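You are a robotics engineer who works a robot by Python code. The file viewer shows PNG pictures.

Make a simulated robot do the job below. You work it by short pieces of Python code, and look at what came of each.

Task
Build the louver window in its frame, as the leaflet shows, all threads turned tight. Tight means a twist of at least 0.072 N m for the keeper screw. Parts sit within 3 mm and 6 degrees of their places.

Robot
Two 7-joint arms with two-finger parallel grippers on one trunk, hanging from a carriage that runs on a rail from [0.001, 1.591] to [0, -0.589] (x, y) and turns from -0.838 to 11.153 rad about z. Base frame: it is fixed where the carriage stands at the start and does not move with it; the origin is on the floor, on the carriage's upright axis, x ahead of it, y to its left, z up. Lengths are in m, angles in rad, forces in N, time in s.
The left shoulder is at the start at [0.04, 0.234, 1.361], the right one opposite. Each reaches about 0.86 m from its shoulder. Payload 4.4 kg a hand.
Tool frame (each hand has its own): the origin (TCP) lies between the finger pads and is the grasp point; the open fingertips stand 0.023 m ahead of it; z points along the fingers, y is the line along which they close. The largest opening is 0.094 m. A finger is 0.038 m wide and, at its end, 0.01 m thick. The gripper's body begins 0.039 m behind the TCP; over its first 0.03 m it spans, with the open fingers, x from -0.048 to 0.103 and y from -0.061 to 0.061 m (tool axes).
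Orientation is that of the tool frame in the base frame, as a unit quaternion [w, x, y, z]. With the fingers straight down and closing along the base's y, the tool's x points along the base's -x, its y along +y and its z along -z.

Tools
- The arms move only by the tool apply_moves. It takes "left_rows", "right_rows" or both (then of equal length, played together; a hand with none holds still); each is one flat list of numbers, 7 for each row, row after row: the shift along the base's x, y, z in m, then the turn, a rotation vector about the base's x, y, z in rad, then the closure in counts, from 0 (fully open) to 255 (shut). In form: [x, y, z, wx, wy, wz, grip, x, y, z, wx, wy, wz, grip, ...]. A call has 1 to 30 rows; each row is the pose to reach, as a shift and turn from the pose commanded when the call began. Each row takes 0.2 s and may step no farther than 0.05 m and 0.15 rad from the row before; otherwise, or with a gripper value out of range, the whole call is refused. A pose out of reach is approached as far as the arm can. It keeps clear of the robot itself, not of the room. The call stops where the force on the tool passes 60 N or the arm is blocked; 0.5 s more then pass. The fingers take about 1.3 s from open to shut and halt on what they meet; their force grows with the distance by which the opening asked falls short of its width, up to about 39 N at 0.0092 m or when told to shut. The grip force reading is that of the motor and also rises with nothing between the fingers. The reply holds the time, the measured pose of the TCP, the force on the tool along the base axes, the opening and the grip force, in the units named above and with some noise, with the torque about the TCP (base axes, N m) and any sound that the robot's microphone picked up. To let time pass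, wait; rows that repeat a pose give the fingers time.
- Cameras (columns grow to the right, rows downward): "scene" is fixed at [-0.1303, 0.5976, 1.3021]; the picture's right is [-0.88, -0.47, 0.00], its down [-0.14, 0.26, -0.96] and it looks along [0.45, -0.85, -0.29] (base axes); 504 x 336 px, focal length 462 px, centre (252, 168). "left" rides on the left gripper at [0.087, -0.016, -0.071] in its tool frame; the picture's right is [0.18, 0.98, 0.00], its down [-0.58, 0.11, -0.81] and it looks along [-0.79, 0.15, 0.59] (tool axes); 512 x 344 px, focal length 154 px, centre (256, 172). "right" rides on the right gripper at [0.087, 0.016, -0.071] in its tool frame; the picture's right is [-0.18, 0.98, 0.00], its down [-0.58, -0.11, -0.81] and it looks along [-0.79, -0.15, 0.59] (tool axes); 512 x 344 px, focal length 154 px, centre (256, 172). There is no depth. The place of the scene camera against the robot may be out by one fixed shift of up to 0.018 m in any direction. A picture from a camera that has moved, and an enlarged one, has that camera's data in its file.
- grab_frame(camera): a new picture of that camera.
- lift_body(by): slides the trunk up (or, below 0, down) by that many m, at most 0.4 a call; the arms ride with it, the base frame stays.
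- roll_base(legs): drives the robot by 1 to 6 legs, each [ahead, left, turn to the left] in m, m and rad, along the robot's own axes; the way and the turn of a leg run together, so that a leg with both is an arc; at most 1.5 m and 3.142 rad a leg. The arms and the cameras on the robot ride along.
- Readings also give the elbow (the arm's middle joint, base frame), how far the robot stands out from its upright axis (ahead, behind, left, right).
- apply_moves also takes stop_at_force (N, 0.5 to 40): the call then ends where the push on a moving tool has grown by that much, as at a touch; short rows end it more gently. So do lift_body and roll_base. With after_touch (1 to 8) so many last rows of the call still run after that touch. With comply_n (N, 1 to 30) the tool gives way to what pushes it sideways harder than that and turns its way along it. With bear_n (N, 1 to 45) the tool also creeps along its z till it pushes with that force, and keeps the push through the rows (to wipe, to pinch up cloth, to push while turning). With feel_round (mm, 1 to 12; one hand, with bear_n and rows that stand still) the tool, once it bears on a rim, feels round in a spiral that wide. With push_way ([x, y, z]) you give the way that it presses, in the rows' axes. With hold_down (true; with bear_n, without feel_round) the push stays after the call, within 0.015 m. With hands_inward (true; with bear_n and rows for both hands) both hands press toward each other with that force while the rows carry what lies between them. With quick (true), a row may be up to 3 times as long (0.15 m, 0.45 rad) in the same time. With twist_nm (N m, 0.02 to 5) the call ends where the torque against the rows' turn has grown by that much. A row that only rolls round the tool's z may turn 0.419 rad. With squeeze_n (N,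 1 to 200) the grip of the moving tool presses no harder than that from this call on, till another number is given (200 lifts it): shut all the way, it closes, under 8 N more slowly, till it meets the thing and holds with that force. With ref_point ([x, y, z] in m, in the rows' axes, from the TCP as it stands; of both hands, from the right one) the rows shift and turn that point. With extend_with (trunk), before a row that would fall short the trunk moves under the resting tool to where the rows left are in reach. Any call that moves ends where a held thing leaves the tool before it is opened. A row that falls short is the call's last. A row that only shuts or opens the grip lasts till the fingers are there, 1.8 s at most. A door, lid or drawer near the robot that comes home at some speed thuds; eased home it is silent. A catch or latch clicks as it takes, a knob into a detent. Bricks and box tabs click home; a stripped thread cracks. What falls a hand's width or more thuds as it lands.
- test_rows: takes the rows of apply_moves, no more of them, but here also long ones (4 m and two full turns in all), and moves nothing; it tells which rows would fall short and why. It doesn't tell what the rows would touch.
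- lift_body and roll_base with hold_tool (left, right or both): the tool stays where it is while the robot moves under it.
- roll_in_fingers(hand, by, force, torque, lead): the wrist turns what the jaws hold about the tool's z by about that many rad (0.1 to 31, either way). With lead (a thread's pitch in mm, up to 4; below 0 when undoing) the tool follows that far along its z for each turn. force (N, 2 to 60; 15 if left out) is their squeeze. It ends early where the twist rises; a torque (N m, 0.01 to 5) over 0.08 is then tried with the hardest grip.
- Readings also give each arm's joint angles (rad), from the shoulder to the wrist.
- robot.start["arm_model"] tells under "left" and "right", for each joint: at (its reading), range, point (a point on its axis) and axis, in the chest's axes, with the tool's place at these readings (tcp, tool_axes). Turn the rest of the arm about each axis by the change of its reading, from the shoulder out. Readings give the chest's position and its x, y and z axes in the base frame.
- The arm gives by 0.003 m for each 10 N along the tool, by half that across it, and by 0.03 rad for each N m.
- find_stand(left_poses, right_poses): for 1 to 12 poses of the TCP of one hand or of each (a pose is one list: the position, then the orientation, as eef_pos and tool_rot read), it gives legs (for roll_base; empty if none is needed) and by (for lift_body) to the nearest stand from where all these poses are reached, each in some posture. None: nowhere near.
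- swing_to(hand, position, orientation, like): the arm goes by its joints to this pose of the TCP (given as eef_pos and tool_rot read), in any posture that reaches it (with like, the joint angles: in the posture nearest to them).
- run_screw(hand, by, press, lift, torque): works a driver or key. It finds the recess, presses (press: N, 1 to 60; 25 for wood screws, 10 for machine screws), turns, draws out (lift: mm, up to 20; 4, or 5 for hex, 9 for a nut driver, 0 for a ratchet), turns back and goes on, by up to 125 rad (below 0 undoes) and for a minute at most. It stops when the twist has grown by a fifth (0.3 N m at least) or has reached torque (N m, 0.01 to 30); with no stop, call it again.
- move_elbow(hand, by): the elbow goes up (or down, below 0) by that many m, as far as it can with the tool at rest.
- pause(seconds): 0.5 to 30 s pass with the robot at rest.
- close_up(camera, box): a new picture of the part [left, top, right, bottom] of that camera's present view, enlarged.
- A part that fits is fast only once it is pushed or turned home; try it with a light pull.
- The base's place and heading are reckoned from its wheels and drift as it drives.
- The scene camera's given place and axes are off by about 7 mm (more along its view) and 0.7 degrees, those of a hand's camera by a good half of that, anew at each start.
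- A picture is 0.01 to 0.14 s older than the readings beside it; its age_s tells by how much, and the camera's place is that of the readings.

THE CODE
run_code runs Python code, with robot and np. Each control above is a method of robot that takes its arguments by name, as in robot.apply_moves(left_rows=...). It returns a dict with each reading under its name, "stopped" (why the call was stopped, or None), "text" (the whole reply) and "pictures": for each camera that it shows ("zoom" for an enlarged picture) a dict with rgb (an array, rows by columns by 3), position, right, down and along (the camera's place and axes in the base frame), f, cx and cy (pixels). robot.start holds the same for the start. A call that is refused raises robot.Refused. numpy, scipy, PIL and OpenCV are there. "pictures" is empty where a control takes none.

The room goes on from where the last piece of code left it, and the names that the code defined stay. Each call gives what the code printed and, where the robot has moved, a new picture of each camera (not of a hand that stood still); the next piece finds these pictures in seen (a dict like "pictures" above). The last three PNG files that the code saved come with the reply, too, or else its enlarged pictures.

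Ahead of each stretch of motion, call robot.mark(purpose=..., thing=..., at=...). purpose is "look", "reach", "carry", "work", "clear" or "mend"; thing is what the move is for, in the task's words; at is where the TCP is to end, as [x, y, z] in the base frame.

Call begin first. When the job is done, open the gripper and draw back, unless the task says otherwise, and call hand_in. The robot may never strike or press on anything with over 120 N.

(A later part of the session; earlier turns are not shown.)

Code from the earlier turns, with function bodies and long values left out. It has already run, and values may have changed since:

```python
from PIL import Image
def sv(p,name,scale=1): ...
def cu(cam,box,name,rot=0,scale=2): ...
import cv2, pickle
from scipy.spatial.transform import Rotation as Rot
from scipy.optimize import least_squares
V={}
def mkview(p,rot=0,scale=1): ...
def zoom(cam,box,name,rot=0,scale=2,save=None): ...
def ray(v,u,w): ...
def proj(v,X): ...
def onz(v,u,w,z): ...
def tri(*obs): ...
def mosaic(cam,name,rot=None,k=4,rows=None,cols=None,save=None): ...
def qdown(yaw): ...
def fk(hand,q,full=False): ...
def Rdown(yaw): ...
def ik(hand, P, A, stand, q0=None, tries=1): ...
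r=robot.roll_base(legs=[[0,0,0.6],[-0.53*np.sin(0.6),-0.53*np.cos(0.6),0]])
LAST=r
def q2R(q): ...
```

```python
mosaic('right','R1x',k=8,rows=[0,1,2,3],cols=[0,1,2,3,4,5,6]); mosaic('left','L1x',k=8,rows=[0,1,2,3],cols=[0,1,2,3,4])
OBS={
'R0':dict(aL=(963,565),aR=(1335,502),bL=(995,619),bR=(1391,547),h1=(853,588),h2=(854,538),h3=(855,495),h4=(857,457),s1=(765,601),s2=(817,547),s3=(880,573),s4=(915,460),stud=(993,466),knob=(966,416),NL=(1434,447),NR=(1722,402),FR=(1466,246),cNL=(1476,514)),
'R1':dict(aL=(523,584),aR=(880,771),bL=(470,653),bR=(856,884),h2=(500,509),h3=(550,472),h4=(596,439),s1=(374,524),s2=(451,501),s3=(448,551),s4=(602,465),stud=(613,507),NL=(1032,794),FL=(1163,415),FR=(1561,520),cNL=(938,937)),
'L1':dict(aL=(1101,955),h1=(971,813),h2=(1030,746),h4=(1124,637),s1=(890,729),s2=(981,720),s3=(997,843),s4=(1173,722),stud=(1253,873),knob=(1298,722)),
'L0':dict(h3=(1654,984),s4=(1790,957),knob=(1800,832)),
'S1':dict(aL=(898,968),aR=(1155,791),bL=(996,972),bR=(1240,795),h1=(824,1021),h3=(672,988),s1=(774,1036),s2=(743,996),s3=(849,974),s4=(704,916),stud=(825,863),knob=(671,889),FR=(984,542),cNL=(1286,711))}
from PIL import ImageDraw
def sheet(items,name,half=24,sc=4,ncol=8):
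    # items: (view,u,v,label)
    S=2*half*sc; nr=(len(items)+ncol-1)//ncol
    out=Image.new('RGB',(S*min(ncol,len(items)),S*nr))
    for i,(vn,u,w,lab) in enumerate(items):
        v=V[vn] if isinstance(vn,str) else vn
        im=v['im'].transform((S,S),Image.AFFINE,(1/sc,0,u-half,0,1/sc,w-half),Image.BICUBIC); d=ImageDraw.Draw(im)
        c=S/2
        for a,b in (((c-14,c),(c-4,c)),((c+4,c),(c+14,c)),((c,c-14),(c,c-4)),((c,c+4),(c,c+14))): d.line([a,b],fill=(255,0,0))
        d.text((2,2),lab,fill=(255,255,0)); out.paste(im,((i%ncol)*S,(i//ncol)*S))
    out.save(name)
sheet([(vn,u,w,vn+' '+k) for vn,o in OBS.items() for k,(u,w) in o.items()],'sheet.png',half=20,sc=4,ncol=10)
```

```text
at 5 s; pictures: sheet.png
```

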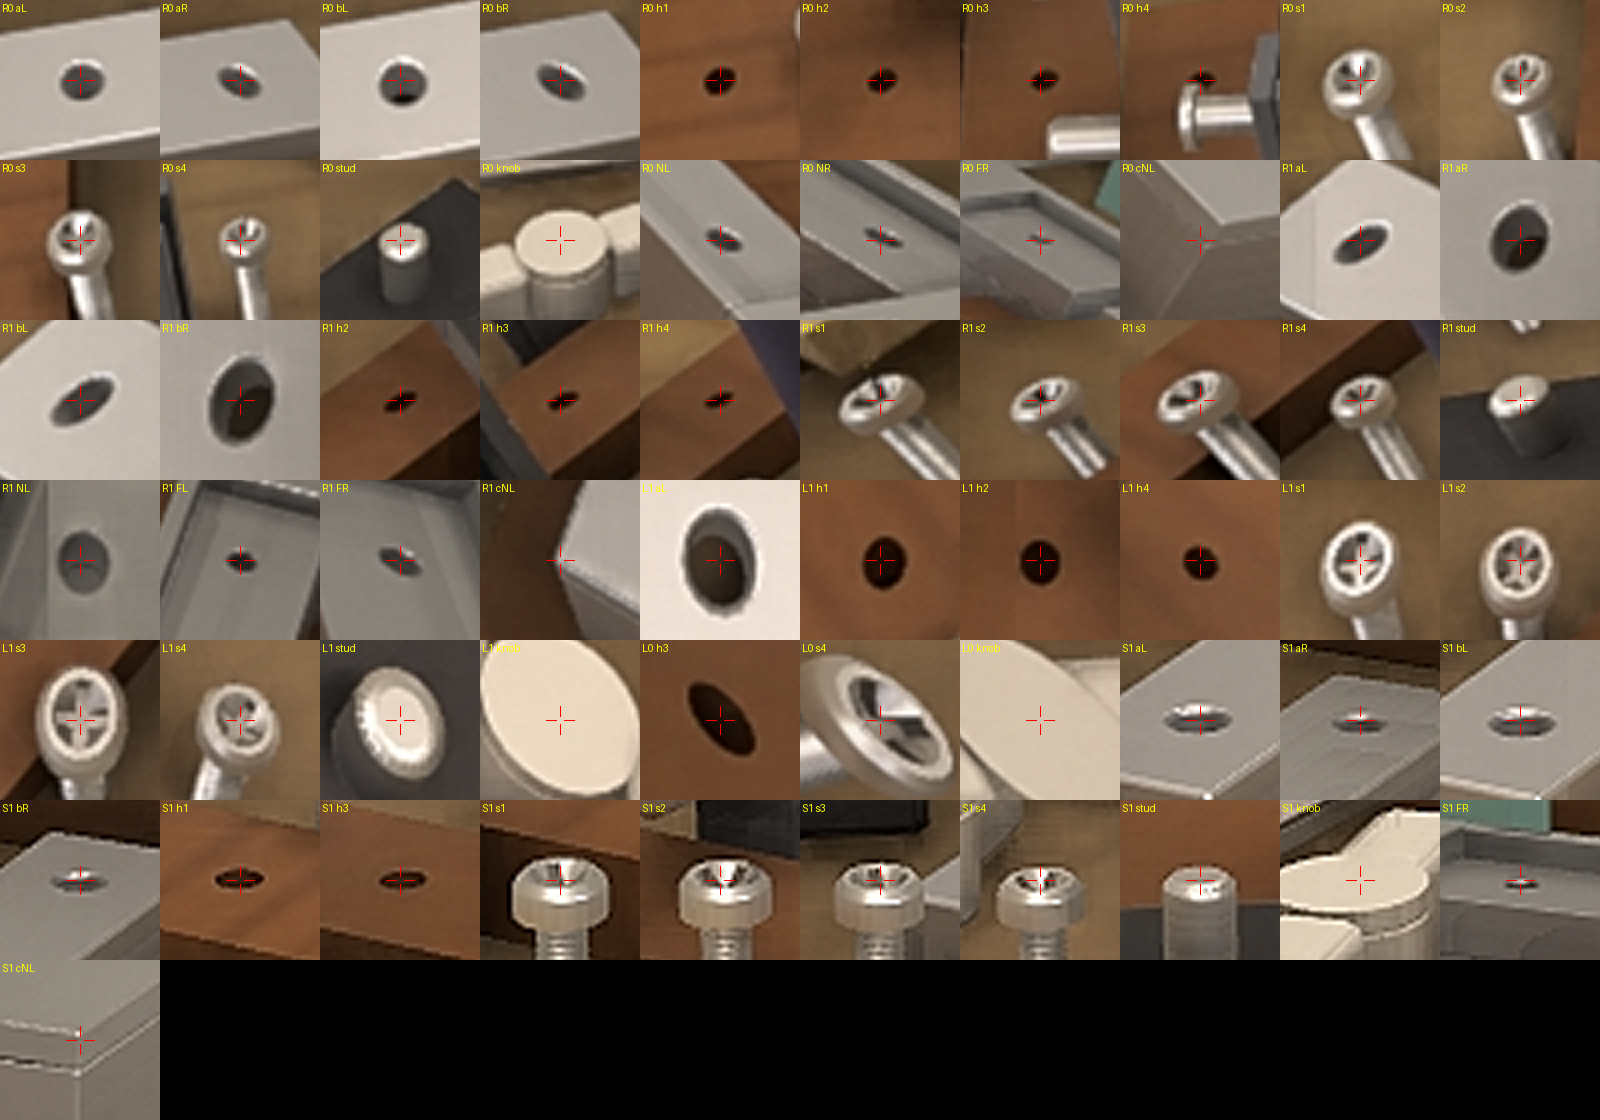

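View /workdir/runs/start0/sheet.png

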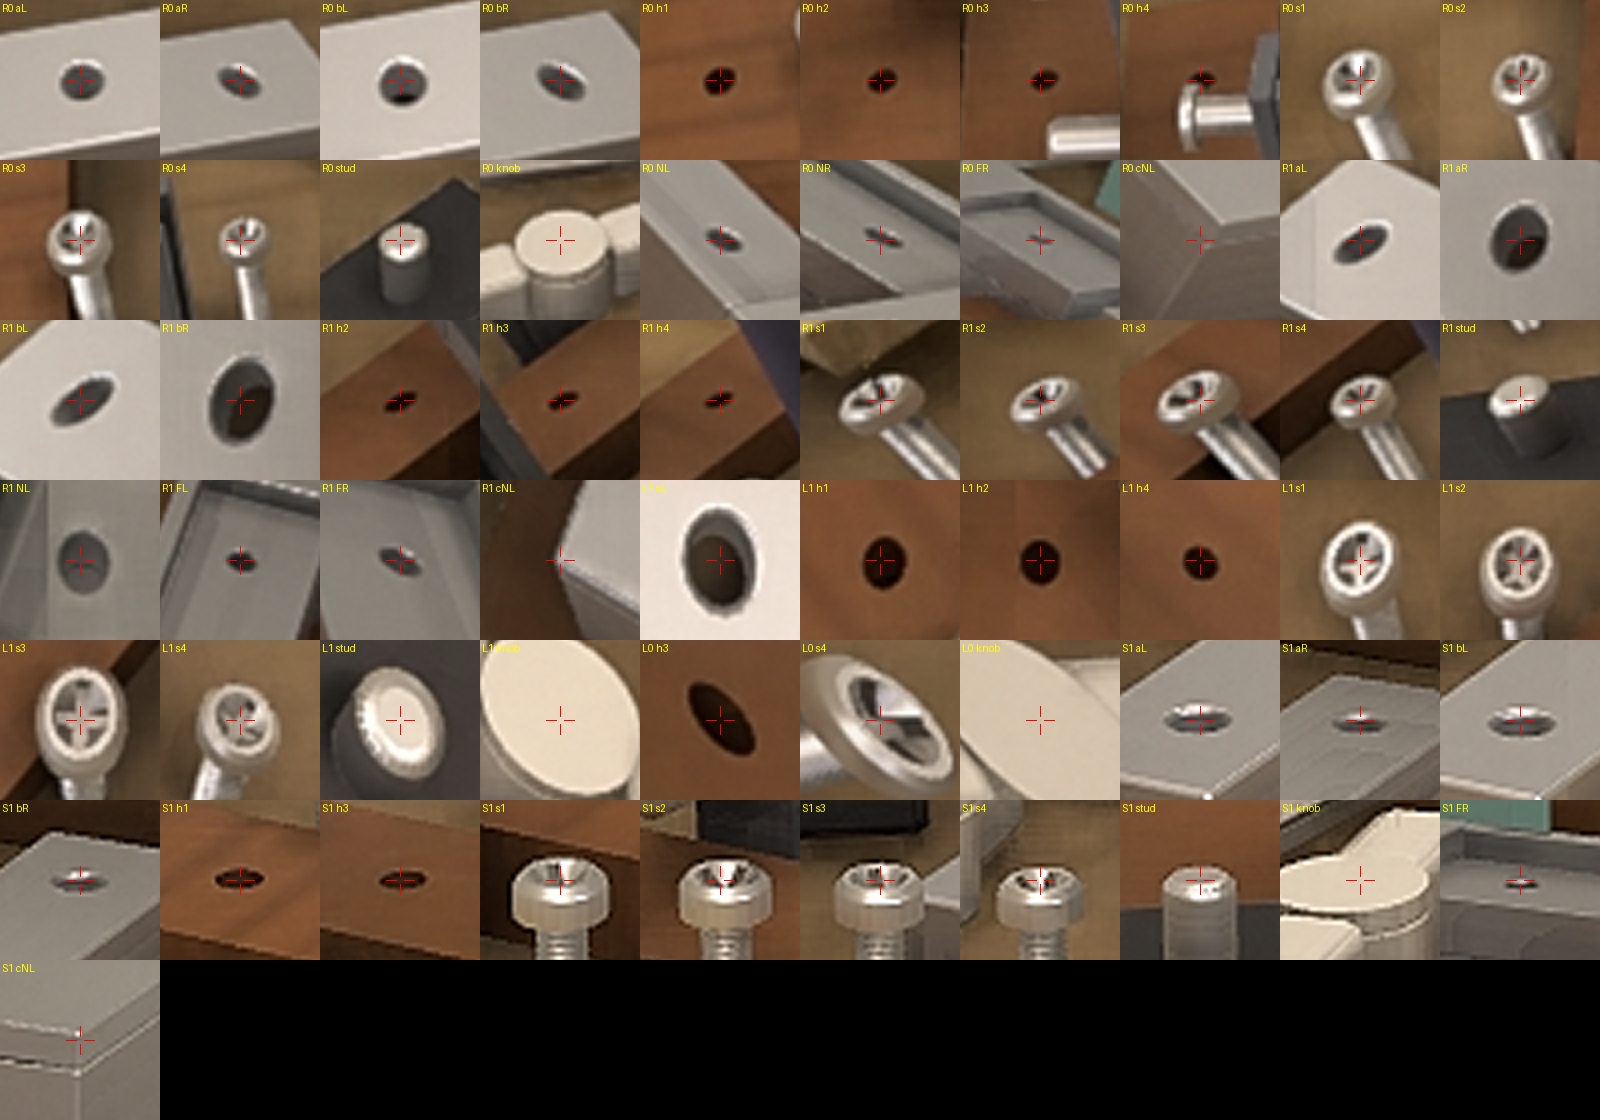

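```python
OBS['R0'].update(cNL=(1481,510),s1=(764.5,600),s2=(817,546.3),s3=(879.5,572),h3=(855.7,495),aL=(963.4,565),bL=(995.5,619.3))
OBS['S1'].update(cNL=(1285.5,709.3),knob=(668,890),aL=(897.5,967.7),h3=(672.6,988),FR=(984.3,542.5))
OBS['R1'].update(s1=(373.5,523.3),s3=(447,550),s2=(451.3,500.3),s4=(602.3,464.3),stud=(612.7,505.7),NL=(1032.7,794.3),cNL=(937.3,937.5),bL=(470.5,653),h3=(550.5,472))
OBS['L1'].update(s1=(889.7,728.5),s2=(980.3,719.5),s3=(997,841.5),s4=(1173,722.5),stud=(1254,873),h1=(972,813.7),h2=(1030,746.5),h4=(1124.3,637.7))
del OBS['L0']['knob']; OBS['L0']['s4']=(1793,958); OBS['L0']['h3']=(1654.4,983.7)
def CM(v): return np.stack([v['right'],v['down'],v['along']],1)
def ortho3(M):
    U,_,Vt=np.linalg.svd(M); return U@Vt
for v in V.values(): v.setdefault('raw',(v['pos'].copy(),ortho3(CM(v))))
# nominal camera in the tool frame
CT={'right':(np.array([0.0866,0.0162,-0.0710]),ortho3(np.stack([[-0.1842,0.9829,0],np.cross([-0.7927,-0.1483,0.5913],[-0.1842,0.9829,0]),[-0.7927,-0.1483,0.5913]],1))),
    'left':(np.array([0.0866,-0.0162,-0.0710]),ortho3(np.stack([[0.1842,0.9829,0],np.cross([-0.7927,0.1483,0.5913],[0.1842,0.9829,0]),[-0.7927,0.1483,0.5913]],1)))}
def toolpose(v):
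    # tool pose that goes with the picture's raw camera data (pictures are stored turned by 180 deg)
    p,M=v['raw']; M=M@np.diag([-1,-1,1.]); ct,cR=CT[v['cam']]
    A=M@cR.T; return p-A@ct,A
def campose(v,mount,noise=np.zeros(6),drift=None):
    if v['cam']=='scene':
        p,M=v['raw']; return p+mount[:3],Rot.from_rotvec(mount[3:]).as_matrix()@M
    P,A=toolpose(v); P=P+noise[:3]; A=Rot.from_rotvec(noise[3:]).as_matrix()@A
    ct,cR=CT[v['cam']]
    p=P+A@(ct+mount[:3]); M=A@Rot.from_rotvec(mount[3:]).as_matrix()@cR@np.diag([-1,-1,1.])
    if drift is not None:
        D=Rot.from_euler('z',drift[2]).as_matrix(); c=np.array([0,-0.53,0]); p=D@(p-c)+c+np.r_[drift[:2],0]; M=D@M
    return p,M
def setpose(v,p,M): v['pos']=p; v['right'],v['down'],v['along']=M[:,0],M[:,1],M[:,2]
def pj(v,p,M,X):
    d=(np.asarray(X)-p)@M; return np.stack([v['cx']+v['f']*d[...,0]/d[...,2],v['cy']+v['f']*d[...,1]/d[...,2]],-1)
SAMEZ=[['aL','aR','bL','bR'],['h1','h2','h3','h4'],['s1','s2','s3','s4'],['NL','NR','FL','FR']]
PRE={'R0','L0'}
def BA(extra=None,verbose=True):
    global MOUNT,PT,NOISE,DRIFT
    vs=list(OBS); names=sorted({k for o in OBS.values() for k in o})
    cnt={k:sum(k in o for o in OBS.values()) for k in names}
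    X0=[]
    for k in names:
        if 'PT' in globals() and k in PT: X0.append(PT[k]); continue
        ob=[(vn,*OBS[vn][k]) for vn in vs if k in OBS[vn]]
        X0.append(tri(*ob)[0] if len(ob)>1 else onz(*ob[0],0.87))
    X0=np.array(X0); idx={k:i for i,k in enumerate(names)}
    nv=len(vs)
    def unpack(x): return dict(right=x[0:6],left=x[6:12],scene=x[12:18]),x[18:21],x[21:21+6*nv].reshape(nv,6),x[21+6*nv:].reshape(-1,3)
    def f(x,show=False):
        m,dr,no,X=unpack(x); r=[]
        for i,vn in enumerate(vs):
            v=V[vn]; p,M=campose(v,m[v['cam']],no[i],dr if vn in PRE else None)
            ks=list(OBS[vn]); e=pj(v,p,M,X[[idx[k] for k in ks]])-np.array([OBS[vn][k] for k in ks])
            if show: print(vn,'rms',np.sqrt((e**2).mean()).round(2),{k:tuple(a.round(1)) for k,a in zip(ks,e) if np.abs(a).max()>1.2})
            r.append(e.ravel()/v.get('sig',0.6))
        for c in ('right','left'): r.append(m[c]/np.r_[[0.003]*3,[0.005]*3])
        r.append(m['scene']/np.r_[[0.015]*3,[0.012]*3]); r.append(dr/np.array([0.005,0.008,0.01]))
        r.append((no/np.r_[[0.0006]*3,[0.0012]*3]).ravel())
        for g in SAMEZ:
            zz=np.array([X[idx[k],2] for k in g if k in idx]); r.append((zz-zz.mean())/0.0001)
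        if extra: r.append(extra(m,X,idx))
        return np.concatenate(r)
    x0=np.r_[np.zeros(21+6*nv),X0.ravel()]
    s=least_squares(f,x0,x_scale=1e-3,loss='soft_l1',f_scale=2.0)
    f(s.x,verbose); MOUNT,DRIFT,no,X=unpack(s.x); PT={k:X[idx[k]] for k in names}; NOISE={vn:no[i] for i,vn in enumerate(vs)}
    for i,vn in enumerate(vs): setpose(V[vn],*campose(V[vn],MOUNT[V[vn]['cam']],no[i],DRIFT if vn in PRE else None))
    cov=np.sqrt(np.diag(np.linalg.inv(s.jac.T@s.jac)))
    if verbose:
        for c in MOUNT: print(c,MOUNT[c]*1000)
        print('sd right',cov[:6]*1000); print('drift',DRIFT*1000)
    return s
s=BA()
for k in PT: print(k,PT[k])
v=zoom('right',[280,100,400,180],'f1',180,save='a.png'); v=zoom('right',[130,120,250,200],'f2',180,save='b.png')
```

```text
R0 rms 0.36 {}
R1 rms 0.25 {}
L1 rms 0.24 {}
L0 rms 0.06 {}
S1 rms 0.27 {}
right [ 1.3732 -0.8233 -1.5536 -7.7418  1.7421  4.2613]
left [-0.9949  1.1756  1.2967  2.116  -2.9105 -6.2631]
scene [16.1158 -5.6203 -5.682  -5.0988 -2.7992  0.6688]
sd right [2.5237 2.586  2.2681 1.4727 2.0833 3.7238]
drift [-0.7747 -0.5875  1.1589]
FL [ 0.6946 -0.663   0.8777]
FR [ 0.6945 -0.9072  0.8777]
NL [ 0.4391 -0.6639  0.8777]
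NR [ 0.439  -0.9069  0.8777]
aL [ 0.4274 -0.3346  0.8507]
aR [ 0.4277 -0.59    0.8507]
bL [ 0.3883 -0.3491  0.8507]
bR [ 0.3883 -0.6041  0.8507]
cNL [ 0.3834 -0.6493  0.8831]
h1 [ 0.4223 -0.2679  0.8534]
h2 [ 0.4583 -0.2676  0.8534]
h3 [ 0.4941 -0.2673  0.8534]
h4 [ 0.5303 -0.2673  0.8534]
knob [ 0.5537 -0.3512  0.8568]
s1 [ 0.4154 -0.2211  0.8668]
s2 [ 0.4464 -0.2474  0.8668]
s3 [ 0.4211 -0.2855  0.8668]
s4 [ 0.5072 -0.3107  0.8668]
stud [ 0.4792 -0.3625  0.8787]
at 5 s; pictures: a.png, b.png
```

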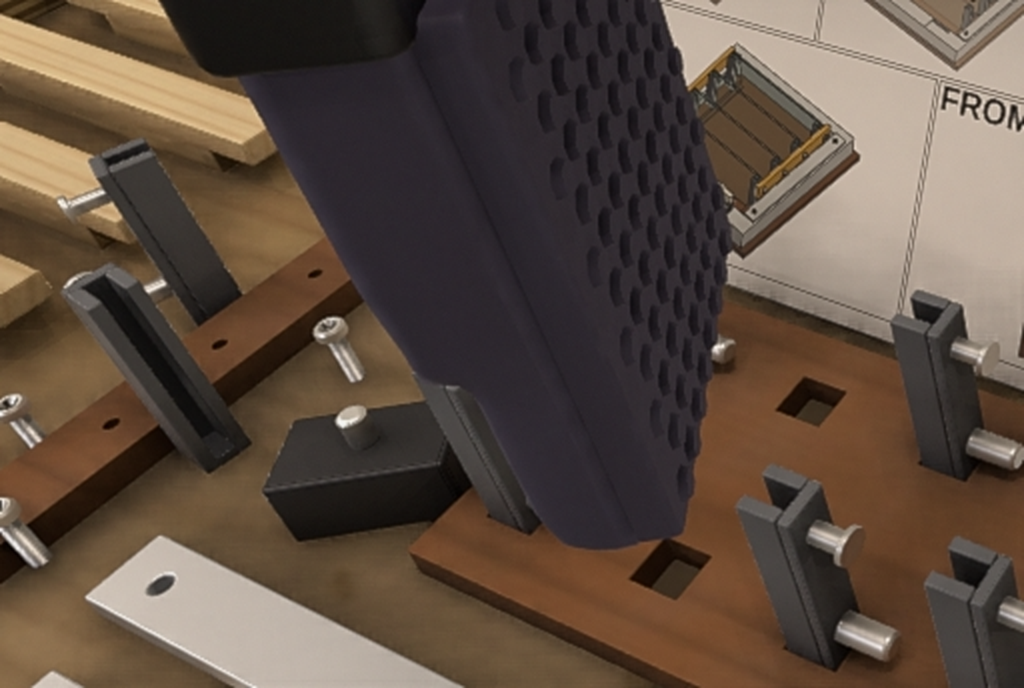

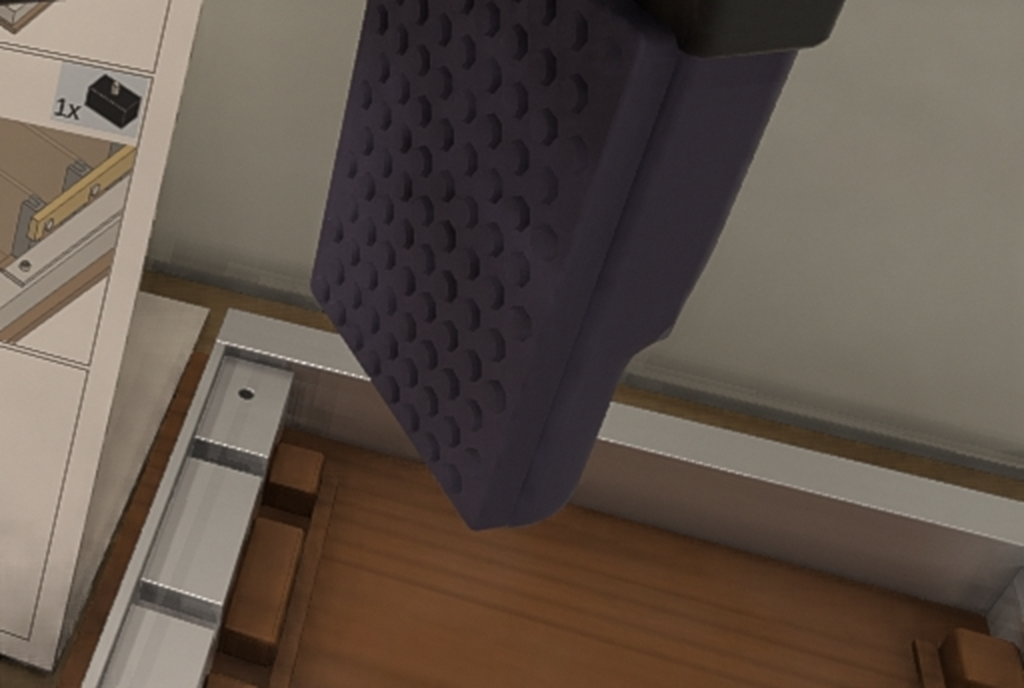

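```python
zoom('left',[130,100,250,180],'f3',180,save='a.png'); zoom('left',[270,120,390,200],'f4',180,save='b.png')
def pjtool(v,mount,Xt):
    ct,cR=CT[v['cam']]; return pj(v,ct+mount[:3],Rot.from_rotvec(mount[3:]).as_matrix()@cR@np.diag([-1,-1,1.]),Xt)
for vn,y in (('f1',0.047),('f2',-0.047),('f3',-0.047),('f4',0.047)):
    print(vn,pjtool(V[vn],MOUNT[V[vn]['cam']],np.array([[-0.019,y,0.023],[0.019,y,0.023]])).round(0).tolist())
sheet([('R1',666,188,''),('R1',849,174,''),('R1',1235,146,''),('R1',1374,135,''),('L1',628,132,''),('L1',779,142,''),('L1',1200,171,''),('L1',1402,184,'')],'c.png',half=32,sc=4,ncol=4)
```

```text
f1 [[742.0, 248.0], [693.0, 571.0]]
f2 [[315.0, 305.0], [485.0, 563.0]]
f3 [[456.0, 250.0], [512.0, 585.0]]
f4 [[774.0, 307.0], [597.0, 572.0]]
at 5 s; pictures: a.png, b.png, c.png
```

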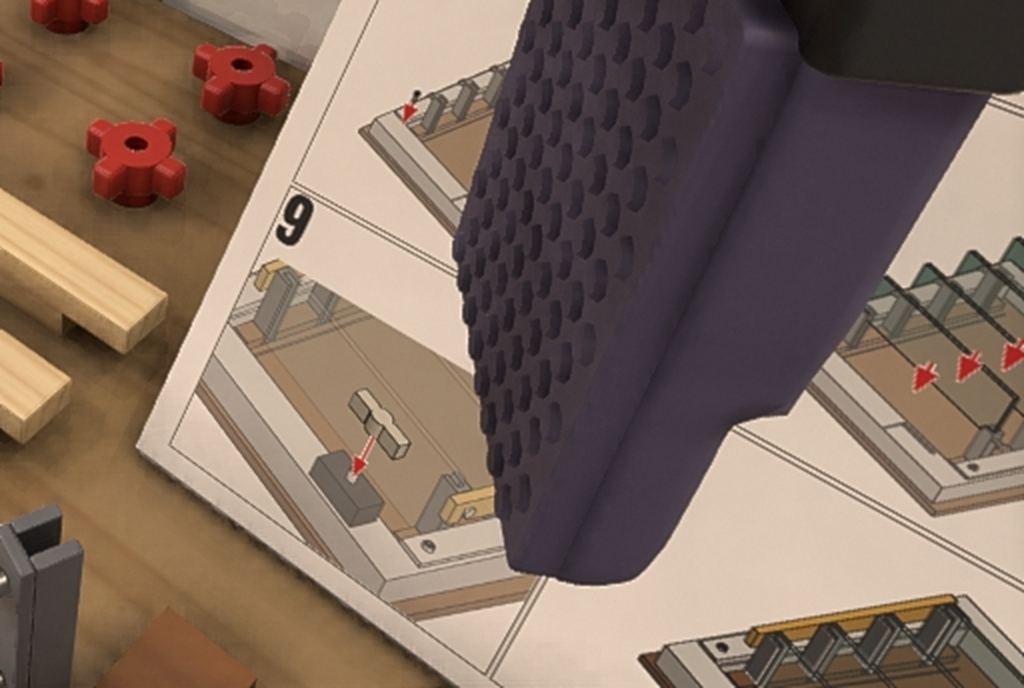

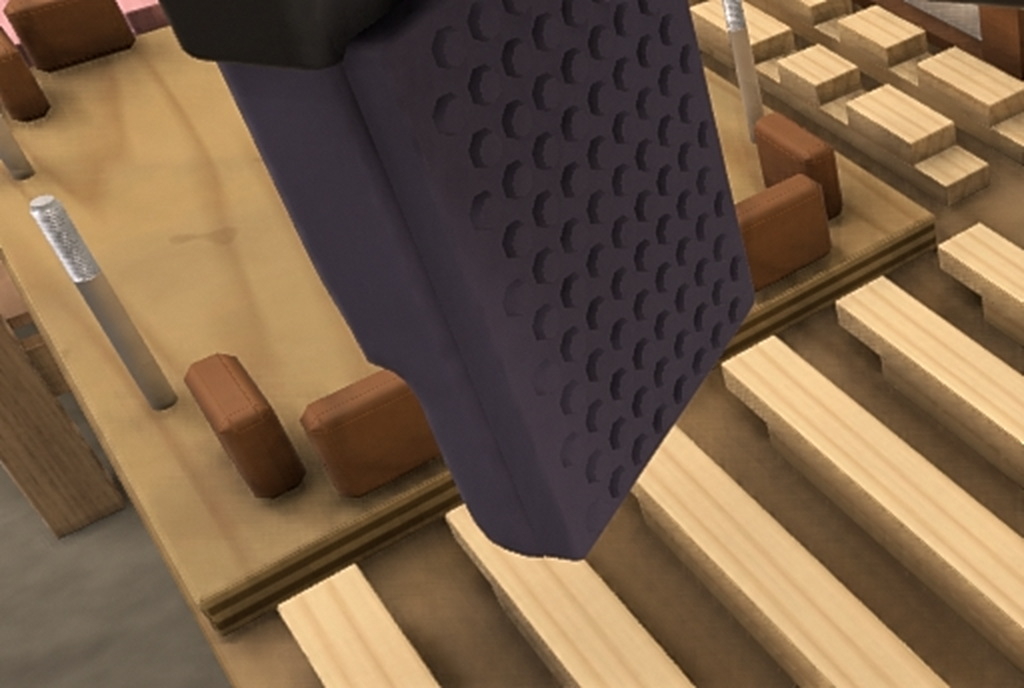

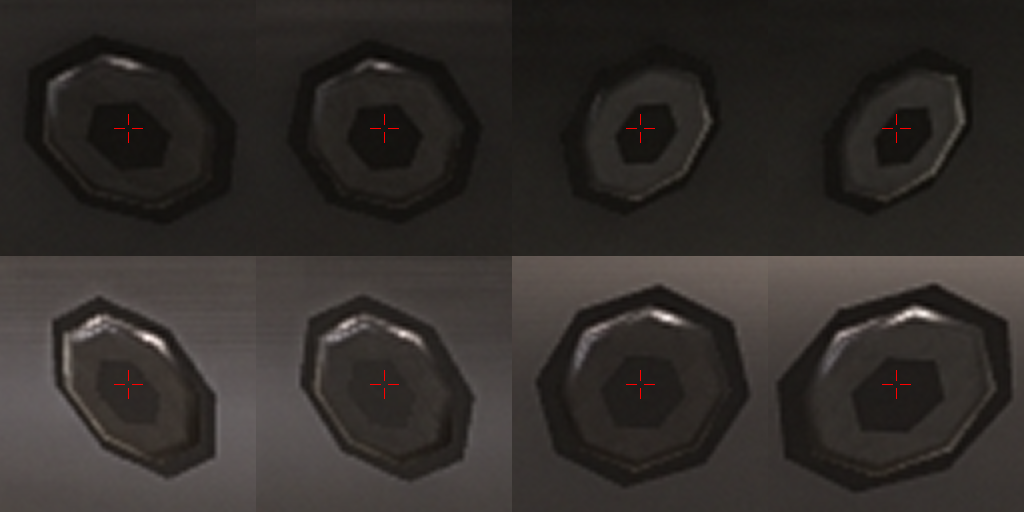

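```python
HEX={'R1':[(666,189.8),(849,176),(1236.5,147.5),(1375.7,137)],'L1':[(628,134),(778.5,143.7),(1200.7,173),(1402.7,186.7)]}
FING={'f1':(1,[(728,250),(683,533)]),'f2':(-1,[(311,287),(473,530)]),'f3':(-1,[(457,248),(510,570)]),'f4':(1,[(753,300),(584,559)])}
for v in V.values(): v.setdefault('raw',(v['pos'].copy(),ortho3(CM(v))))
EX={}
def extra(m,X,idx):
    # the nuisance sizes are solved inside (linearised twice)
    def g(t):
        x0,z0,a,b,wx,wy,tz=t; r=[]
        for vn,px in HEX.items():
            v=V[vn]; r.append((pjtool(v,m[v['cam']],np.array([[x0,y,z0] for y in (a,b,-b,-a)]))-np.array(px)).ravel()/0.7)
        for vn,(sg,px) in FING.items():
            v=V[vn]; r.append((pjtool(v,m[v['cam']],np.array([[-wx,sg*wy,tz],[wx,sg*wy,tz]]))-np.array(px)).ravel()/3.0)
        r.append([(wx-0.018)/0.001,(wy-0.0472)/0.0005,(tz-0.0227)/0.0005])
        return np.concatenate(r)
    t=EX.get('t0',np.array([0.022,-0.046,0.038,0.021,0.018,0.0472,0.0227])).copy()
    for it in range(2):
        r=g(t); J=np.stack([(g(t+1e-6*np.eye(7)[i])-r)/1e-6 for i in range(7)],1); t=t-np.linalg.lstsq(J,r,rcond=None)[0]
    EX['t']=t; EX['r']=g(t); return EX['r']
s=BA(extra); EX['t0']=EX['t']; print(EX['t']*1000,EX['r'].round(1))
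for k in PT: print(k,PT[k])
def like(name,src):
    V[name].setdefault('raw',(V[name]['pos'].copy(),ortho3(CM(V[name])))); setpose(V[name],V[src]['pos'],CM(V[src]))
like('R1x','R1'); like('L1x','L1'); like('S0','S1')
def orthoimg(vn,z,x0,x1,y0,y1,ppm=4000,grid=0.01,name=None,gain=1.0):
    # picture: up = +x, left = +y
    v=V[vn] if isinstance(vn,str) else vn
    xs=x1-(np.arange(int((x1-x0)*ppm))+0.5)/ppm; ys=y1-(np.arange(int((y1-y0)*ppm))+0.5)/ppm
    Y,X=np.meshgrid(ys,xs); uv=proj(v,np.stack([X,Y,np.full_like(X,z)],-1)).astype(np.float32)-0.5
    im=cv2.remap(np.asarray(v['im']),uv[...,0],uv[...,1],cv2.INTER_CUBIC)
    im=Image.fromarray(np.clip(im.astype(float)*gain,0,255).astype(np.uint8)); d=ImageDraw.Draw(im)
    if grid:
        for x in np.arange(np.ceil(x0/grid),np.floor(x1/grid)+1)*grid:
            r=(x1-x)*ppm; d.line([(0,r),(8,r)],fill=(255,255,0)); d.text((10,r-5),'%d'%round(x*1000),fill=(255,255,0))
            for y in np.arange(np.ceil(y0/grid),np.floor(y1/grid)+1)*grid:
                c=(y1-y)*ppm; d.line([(c-2,r),(c+2,r)],fill=(0,255,255)); d.line([(c,r-2),(c,r+2)],fill=(0,255,255))
        for y in np.arange(np.ceil(y0/grid),np.floor(y1/grid)+1)*grid:
            c=(y1-y)*ppm; d.line([(c,0),(c,8)],fill=(255,255,0)); d.text((c-10,10),'%d'%round(y*1000),fill=(255,255,0))
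    if name: im.save(name)
    return im
orthoimg('R1x',PT['NL'][2],0.37,0.74,-0.94,-0.63,4000,name='o.png',gain=1.3)
```

```text
R0 rms 0.37 {}
R1 rms 0.25 {}
L1 rms 0.29 {}
L0 rms 0.04 {}
S1 rms 0.3 {}
right [ 3.0953 -0.9941 -0.2502 -6.4156  0.8527  6.8373]
left [-2.4249  0.668   1.9227  1.782   3.7391 -3.2122]
scene [17.711  -3.6126 -7.4009 -5.4737 -3.1354 -1.9705]
sd right [0.8377 0.2517 0.9632 0.9423 1.8961 1.6196]
drift [ 0.483  -0.2003  0.7613]
[ 26.4698 -47.7475  38.7421  21.26    17.8878  47.3854  22.7463] [-0.1  0.7 -0.   0.6 -0.  -0.5  0.2 -0.5  0.4 -0.8 -0.2  0.1 -0.2 -0.1 -0.   0.2  0.5 -4.8 -0.4  0.   0.6  1.8 -0.6 -0.4  0.   1.   0.4  0.1  0.2  2.4 -0.4
  0.2 -0.1  0.4  0.1]
FL [ 0.6943 -0.665   0.8762]
FR [ 0.6936 -0.9098  0.8762]
NL [ 0.4383 -0.6653  0.8762]
NR [ 0.4376 -0.9089  0.8762]
aL [ 0.4274 -0.3354  0.8489]
aR [ 0.4271 -0.5913  0.8489]
bL [ 0.3882 -0.3498  0.8489]
bR [ 0.3876 -0.6053  0.8489]
cNL [ 0.3825 -0.6505  0.8814]
h1 [ 0.4225 -0.2687  0.8516]
h2 [ 0.4585 -0.2684  0.8516]
h3 [ 0.4943 -0.2683  0.8516]
h4 [ 0.5305 -0.2685  0.8516]
knob [ 0.5538 -0.3524  0.8551]
s1 [ 0.4157 -0.2218  0.865 ]
s2 [ 0.4467 -0.2482  0.865 ]
s3 [ 0.4212 -0.2862  0.865 ]
s4 [ 0.5074 -0.3117  0.865 ]
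stud [ 0.4793 -0.3635  0.877 ]
at 5 s; pictures: o.png
```

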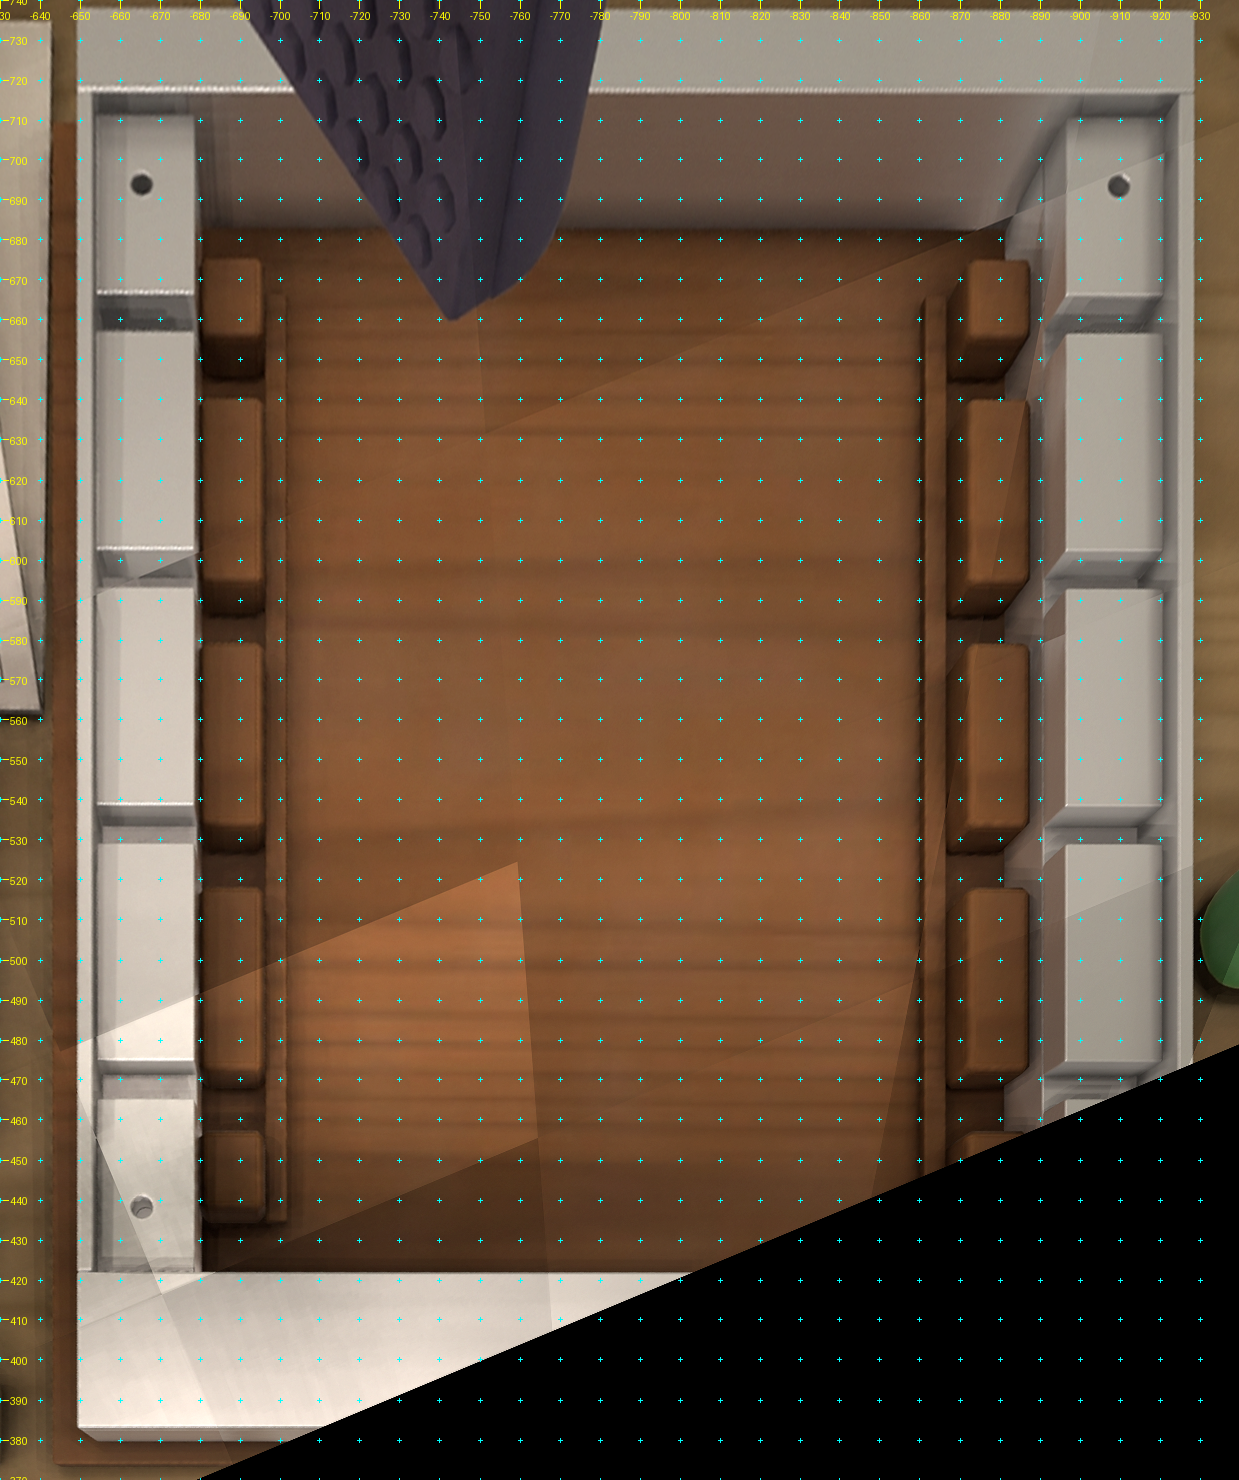

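```python
def crop(vn,X,half,sc,name=None,gain=1.0,newname=None):
    # X: 3D point or pixel; returns a view of its own
    v=V[vn] if isinstance(vn,str) else vn
    u,w=(proj(v,X) if len(X)==3 else X); hw,hh=(half if isinstance(half,tuple) else (half,half))
    u0,w0=int(round(u-hw)),int(round(w-hh))
    im=v['im'].crop((u0,w0,u0+2*hw,w0+2*hh)).resize((int(2*hw*sc),int(2*hh*sc)),Image.BICUBIC)
    if gain!=1: im=Image.fromarray(np.clip(np.asarray(im).astype(float)*gain,0,255).astype(np.uint8))
    c=dict(v); c.update(im=im,f=v['f']*sc,cx=(v['cx']-u0)*sc,cy=(v['cy']-w0)*sc,w=im.width,h=im.height)
    if newname: V[newname]=c
    if name: im.save(name)
    return c
crop('R1x',[0.49,-0.585,0.885],(170,150),3,'a.png',1.5,'c1')
crop('S1',[0.49,-0.585,0.885],(110,100),4.5,'b.png',1.5,'c2')
crop('L1x',[0.485,-0.27,0.885],(220,290),2,'c.png',1.2,'c3')
```

```text
at 5 s; pictures: a.png, b.png, c.png
```

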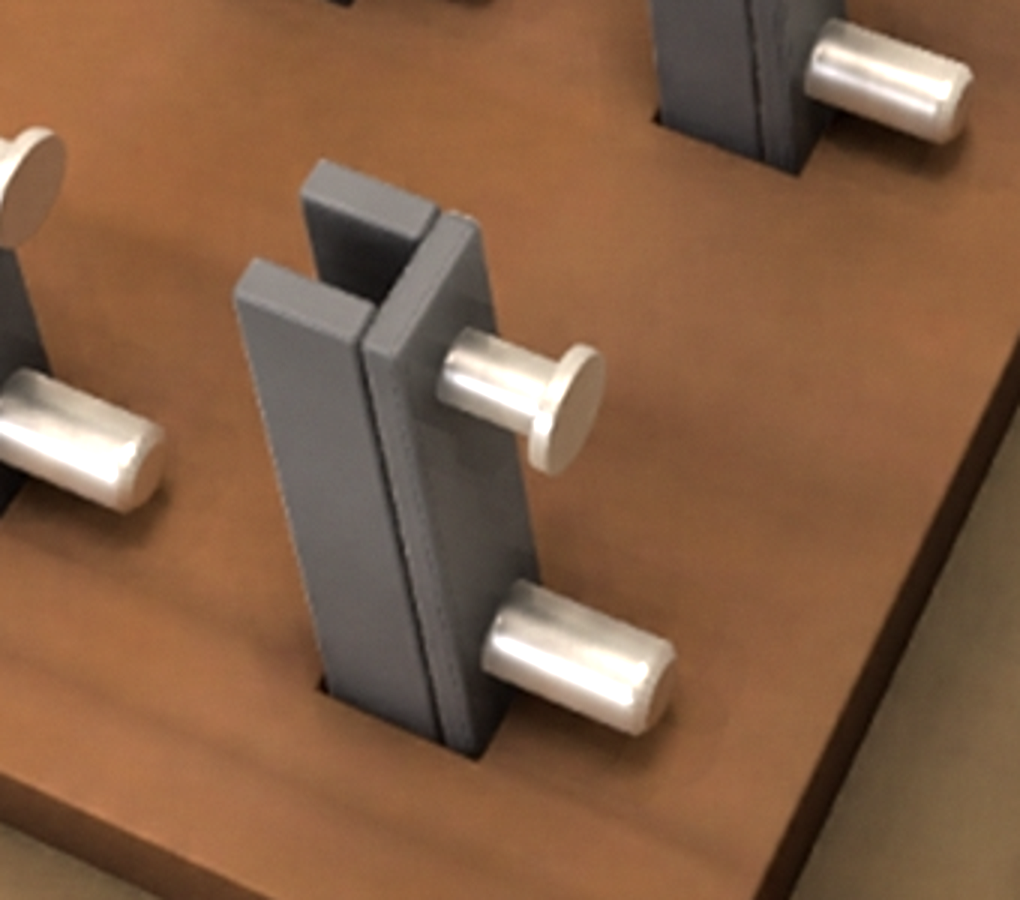

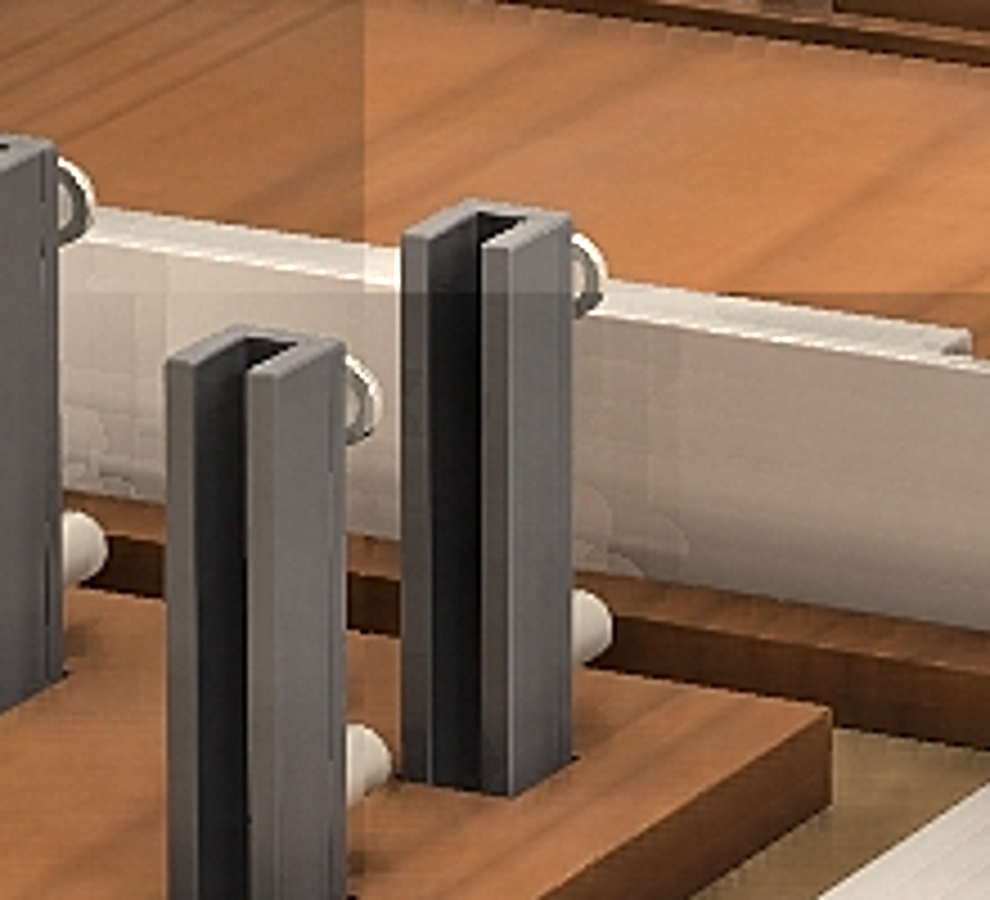

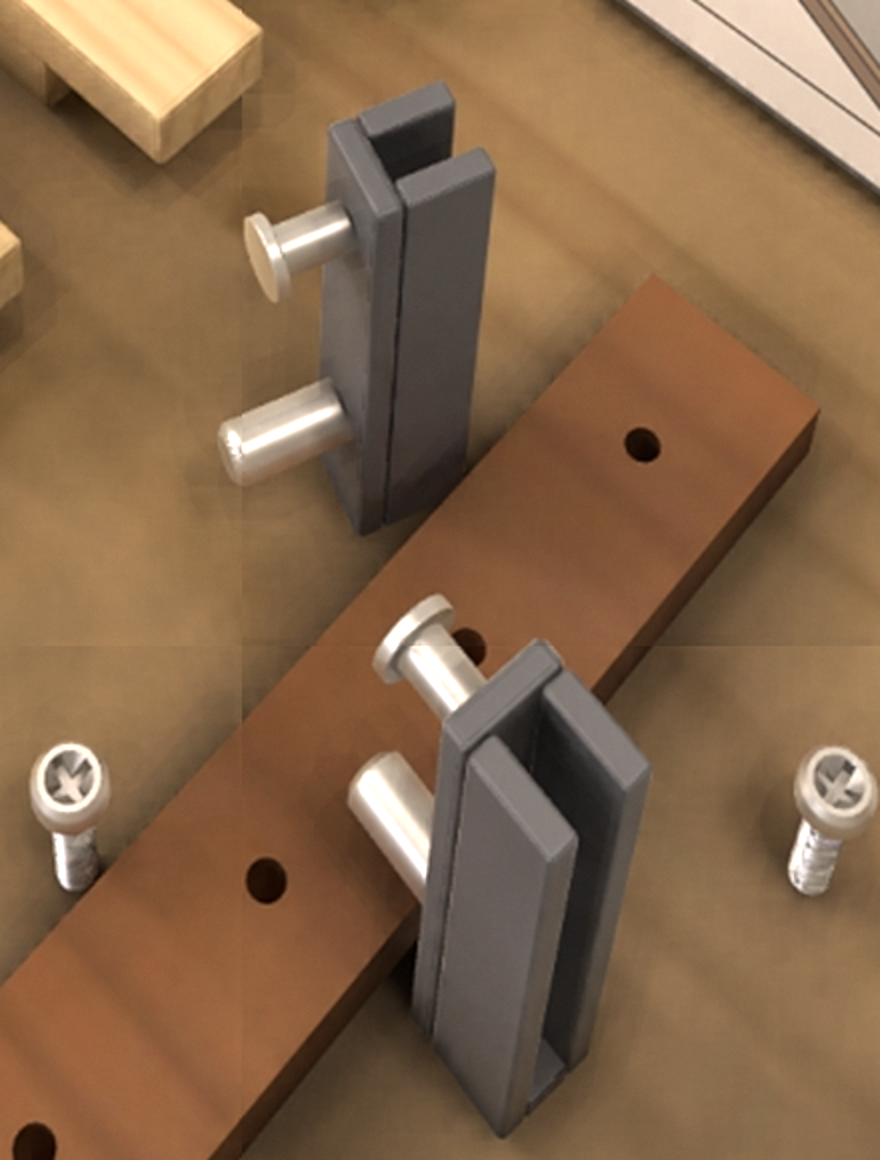

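```python
cs=[tri(('c1',*a),('c2',*b)) for a,b in (((233,295),(510,248)),((323,159),(402,233)),((481,219),(468,199)),((387,357),(572,213)))]
for c in cs: print(c)
ztop=np.mean([c[0][2] for c in cs]); print(ztop)
xc=np.mean([c[0][0] for c in cs])
def onplane(v,u,w,n,P0):
    o,d=ray(v,u,w); n=np.array(n,float); return o+d*((np.array(P0)-o)@n)/(d@n)
for n,(u,w) in dict(headface=(574,411),lowend=(657,690),lowbase=(513,628),upbase=(470,368),headtop=(590,345),headbot=(553,474)).items(): print(n,onplane('c1',u,w,[1,0,0],[xc,0,0]))
print('rack top',tri(('c1',478,760),('c2',578,757)), 'rack corner',tri(('R1',955,712),('S1',1111,766)),tri(('R1',955,724),('S1',1111,787)))
a=orthoimg('R1x',ztop,0.46,0.60,-0.62,-0.50,6000,gain=1.4,name='a.png')
b=orthoimg('L1x',ztop,0.46,0.59,-0.45,-0.22,5000,gain=1.2,name='b.png')
c=orthoimg('R0',ztop,0.46,0.59,-0.45,-0.22,5000,gain=1.4,name='c.png')
```

```text
(array([ 0.4794, -0.5686,  0.9142]), array([0.0002, 0.0002]))
(array([ 0.4929, -0.5686,  0.9141]), array([0., 0.]))
(array([ 0.4928, -0.584 ,  0.9142]), array([0.0001, 0.0001]))
(array([ 0.4793, -0.5833,  0.9144]), array([0.0002, 0.0002]))
0.9142368912509419
headface [ 0.4861 -0.5955  0.9036]
lowend [ 0.4861 -0.5997  0.8619]
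lowbase [ 0.4861 -0.5851  0.8619]
upbase [ 0.4861 -0.5856  0.9037]
headtop [ 0.4861 -0.598   0.9148]
headbot [ 0.4861 -0.5923  0.892 ]
rack top (array([ 0.4789, -0.5844,  0.8511]), array([0., 0.])) rack corner (array([ 0.4626, -0.6128,  0.8505]), array([0.0009, 0.0009])) (array([ 0.4618, -0.6124,  0.8393]), array([0.0005, 0.0005]))
at 5 s; pictures: a.png, b.png, c.png
```

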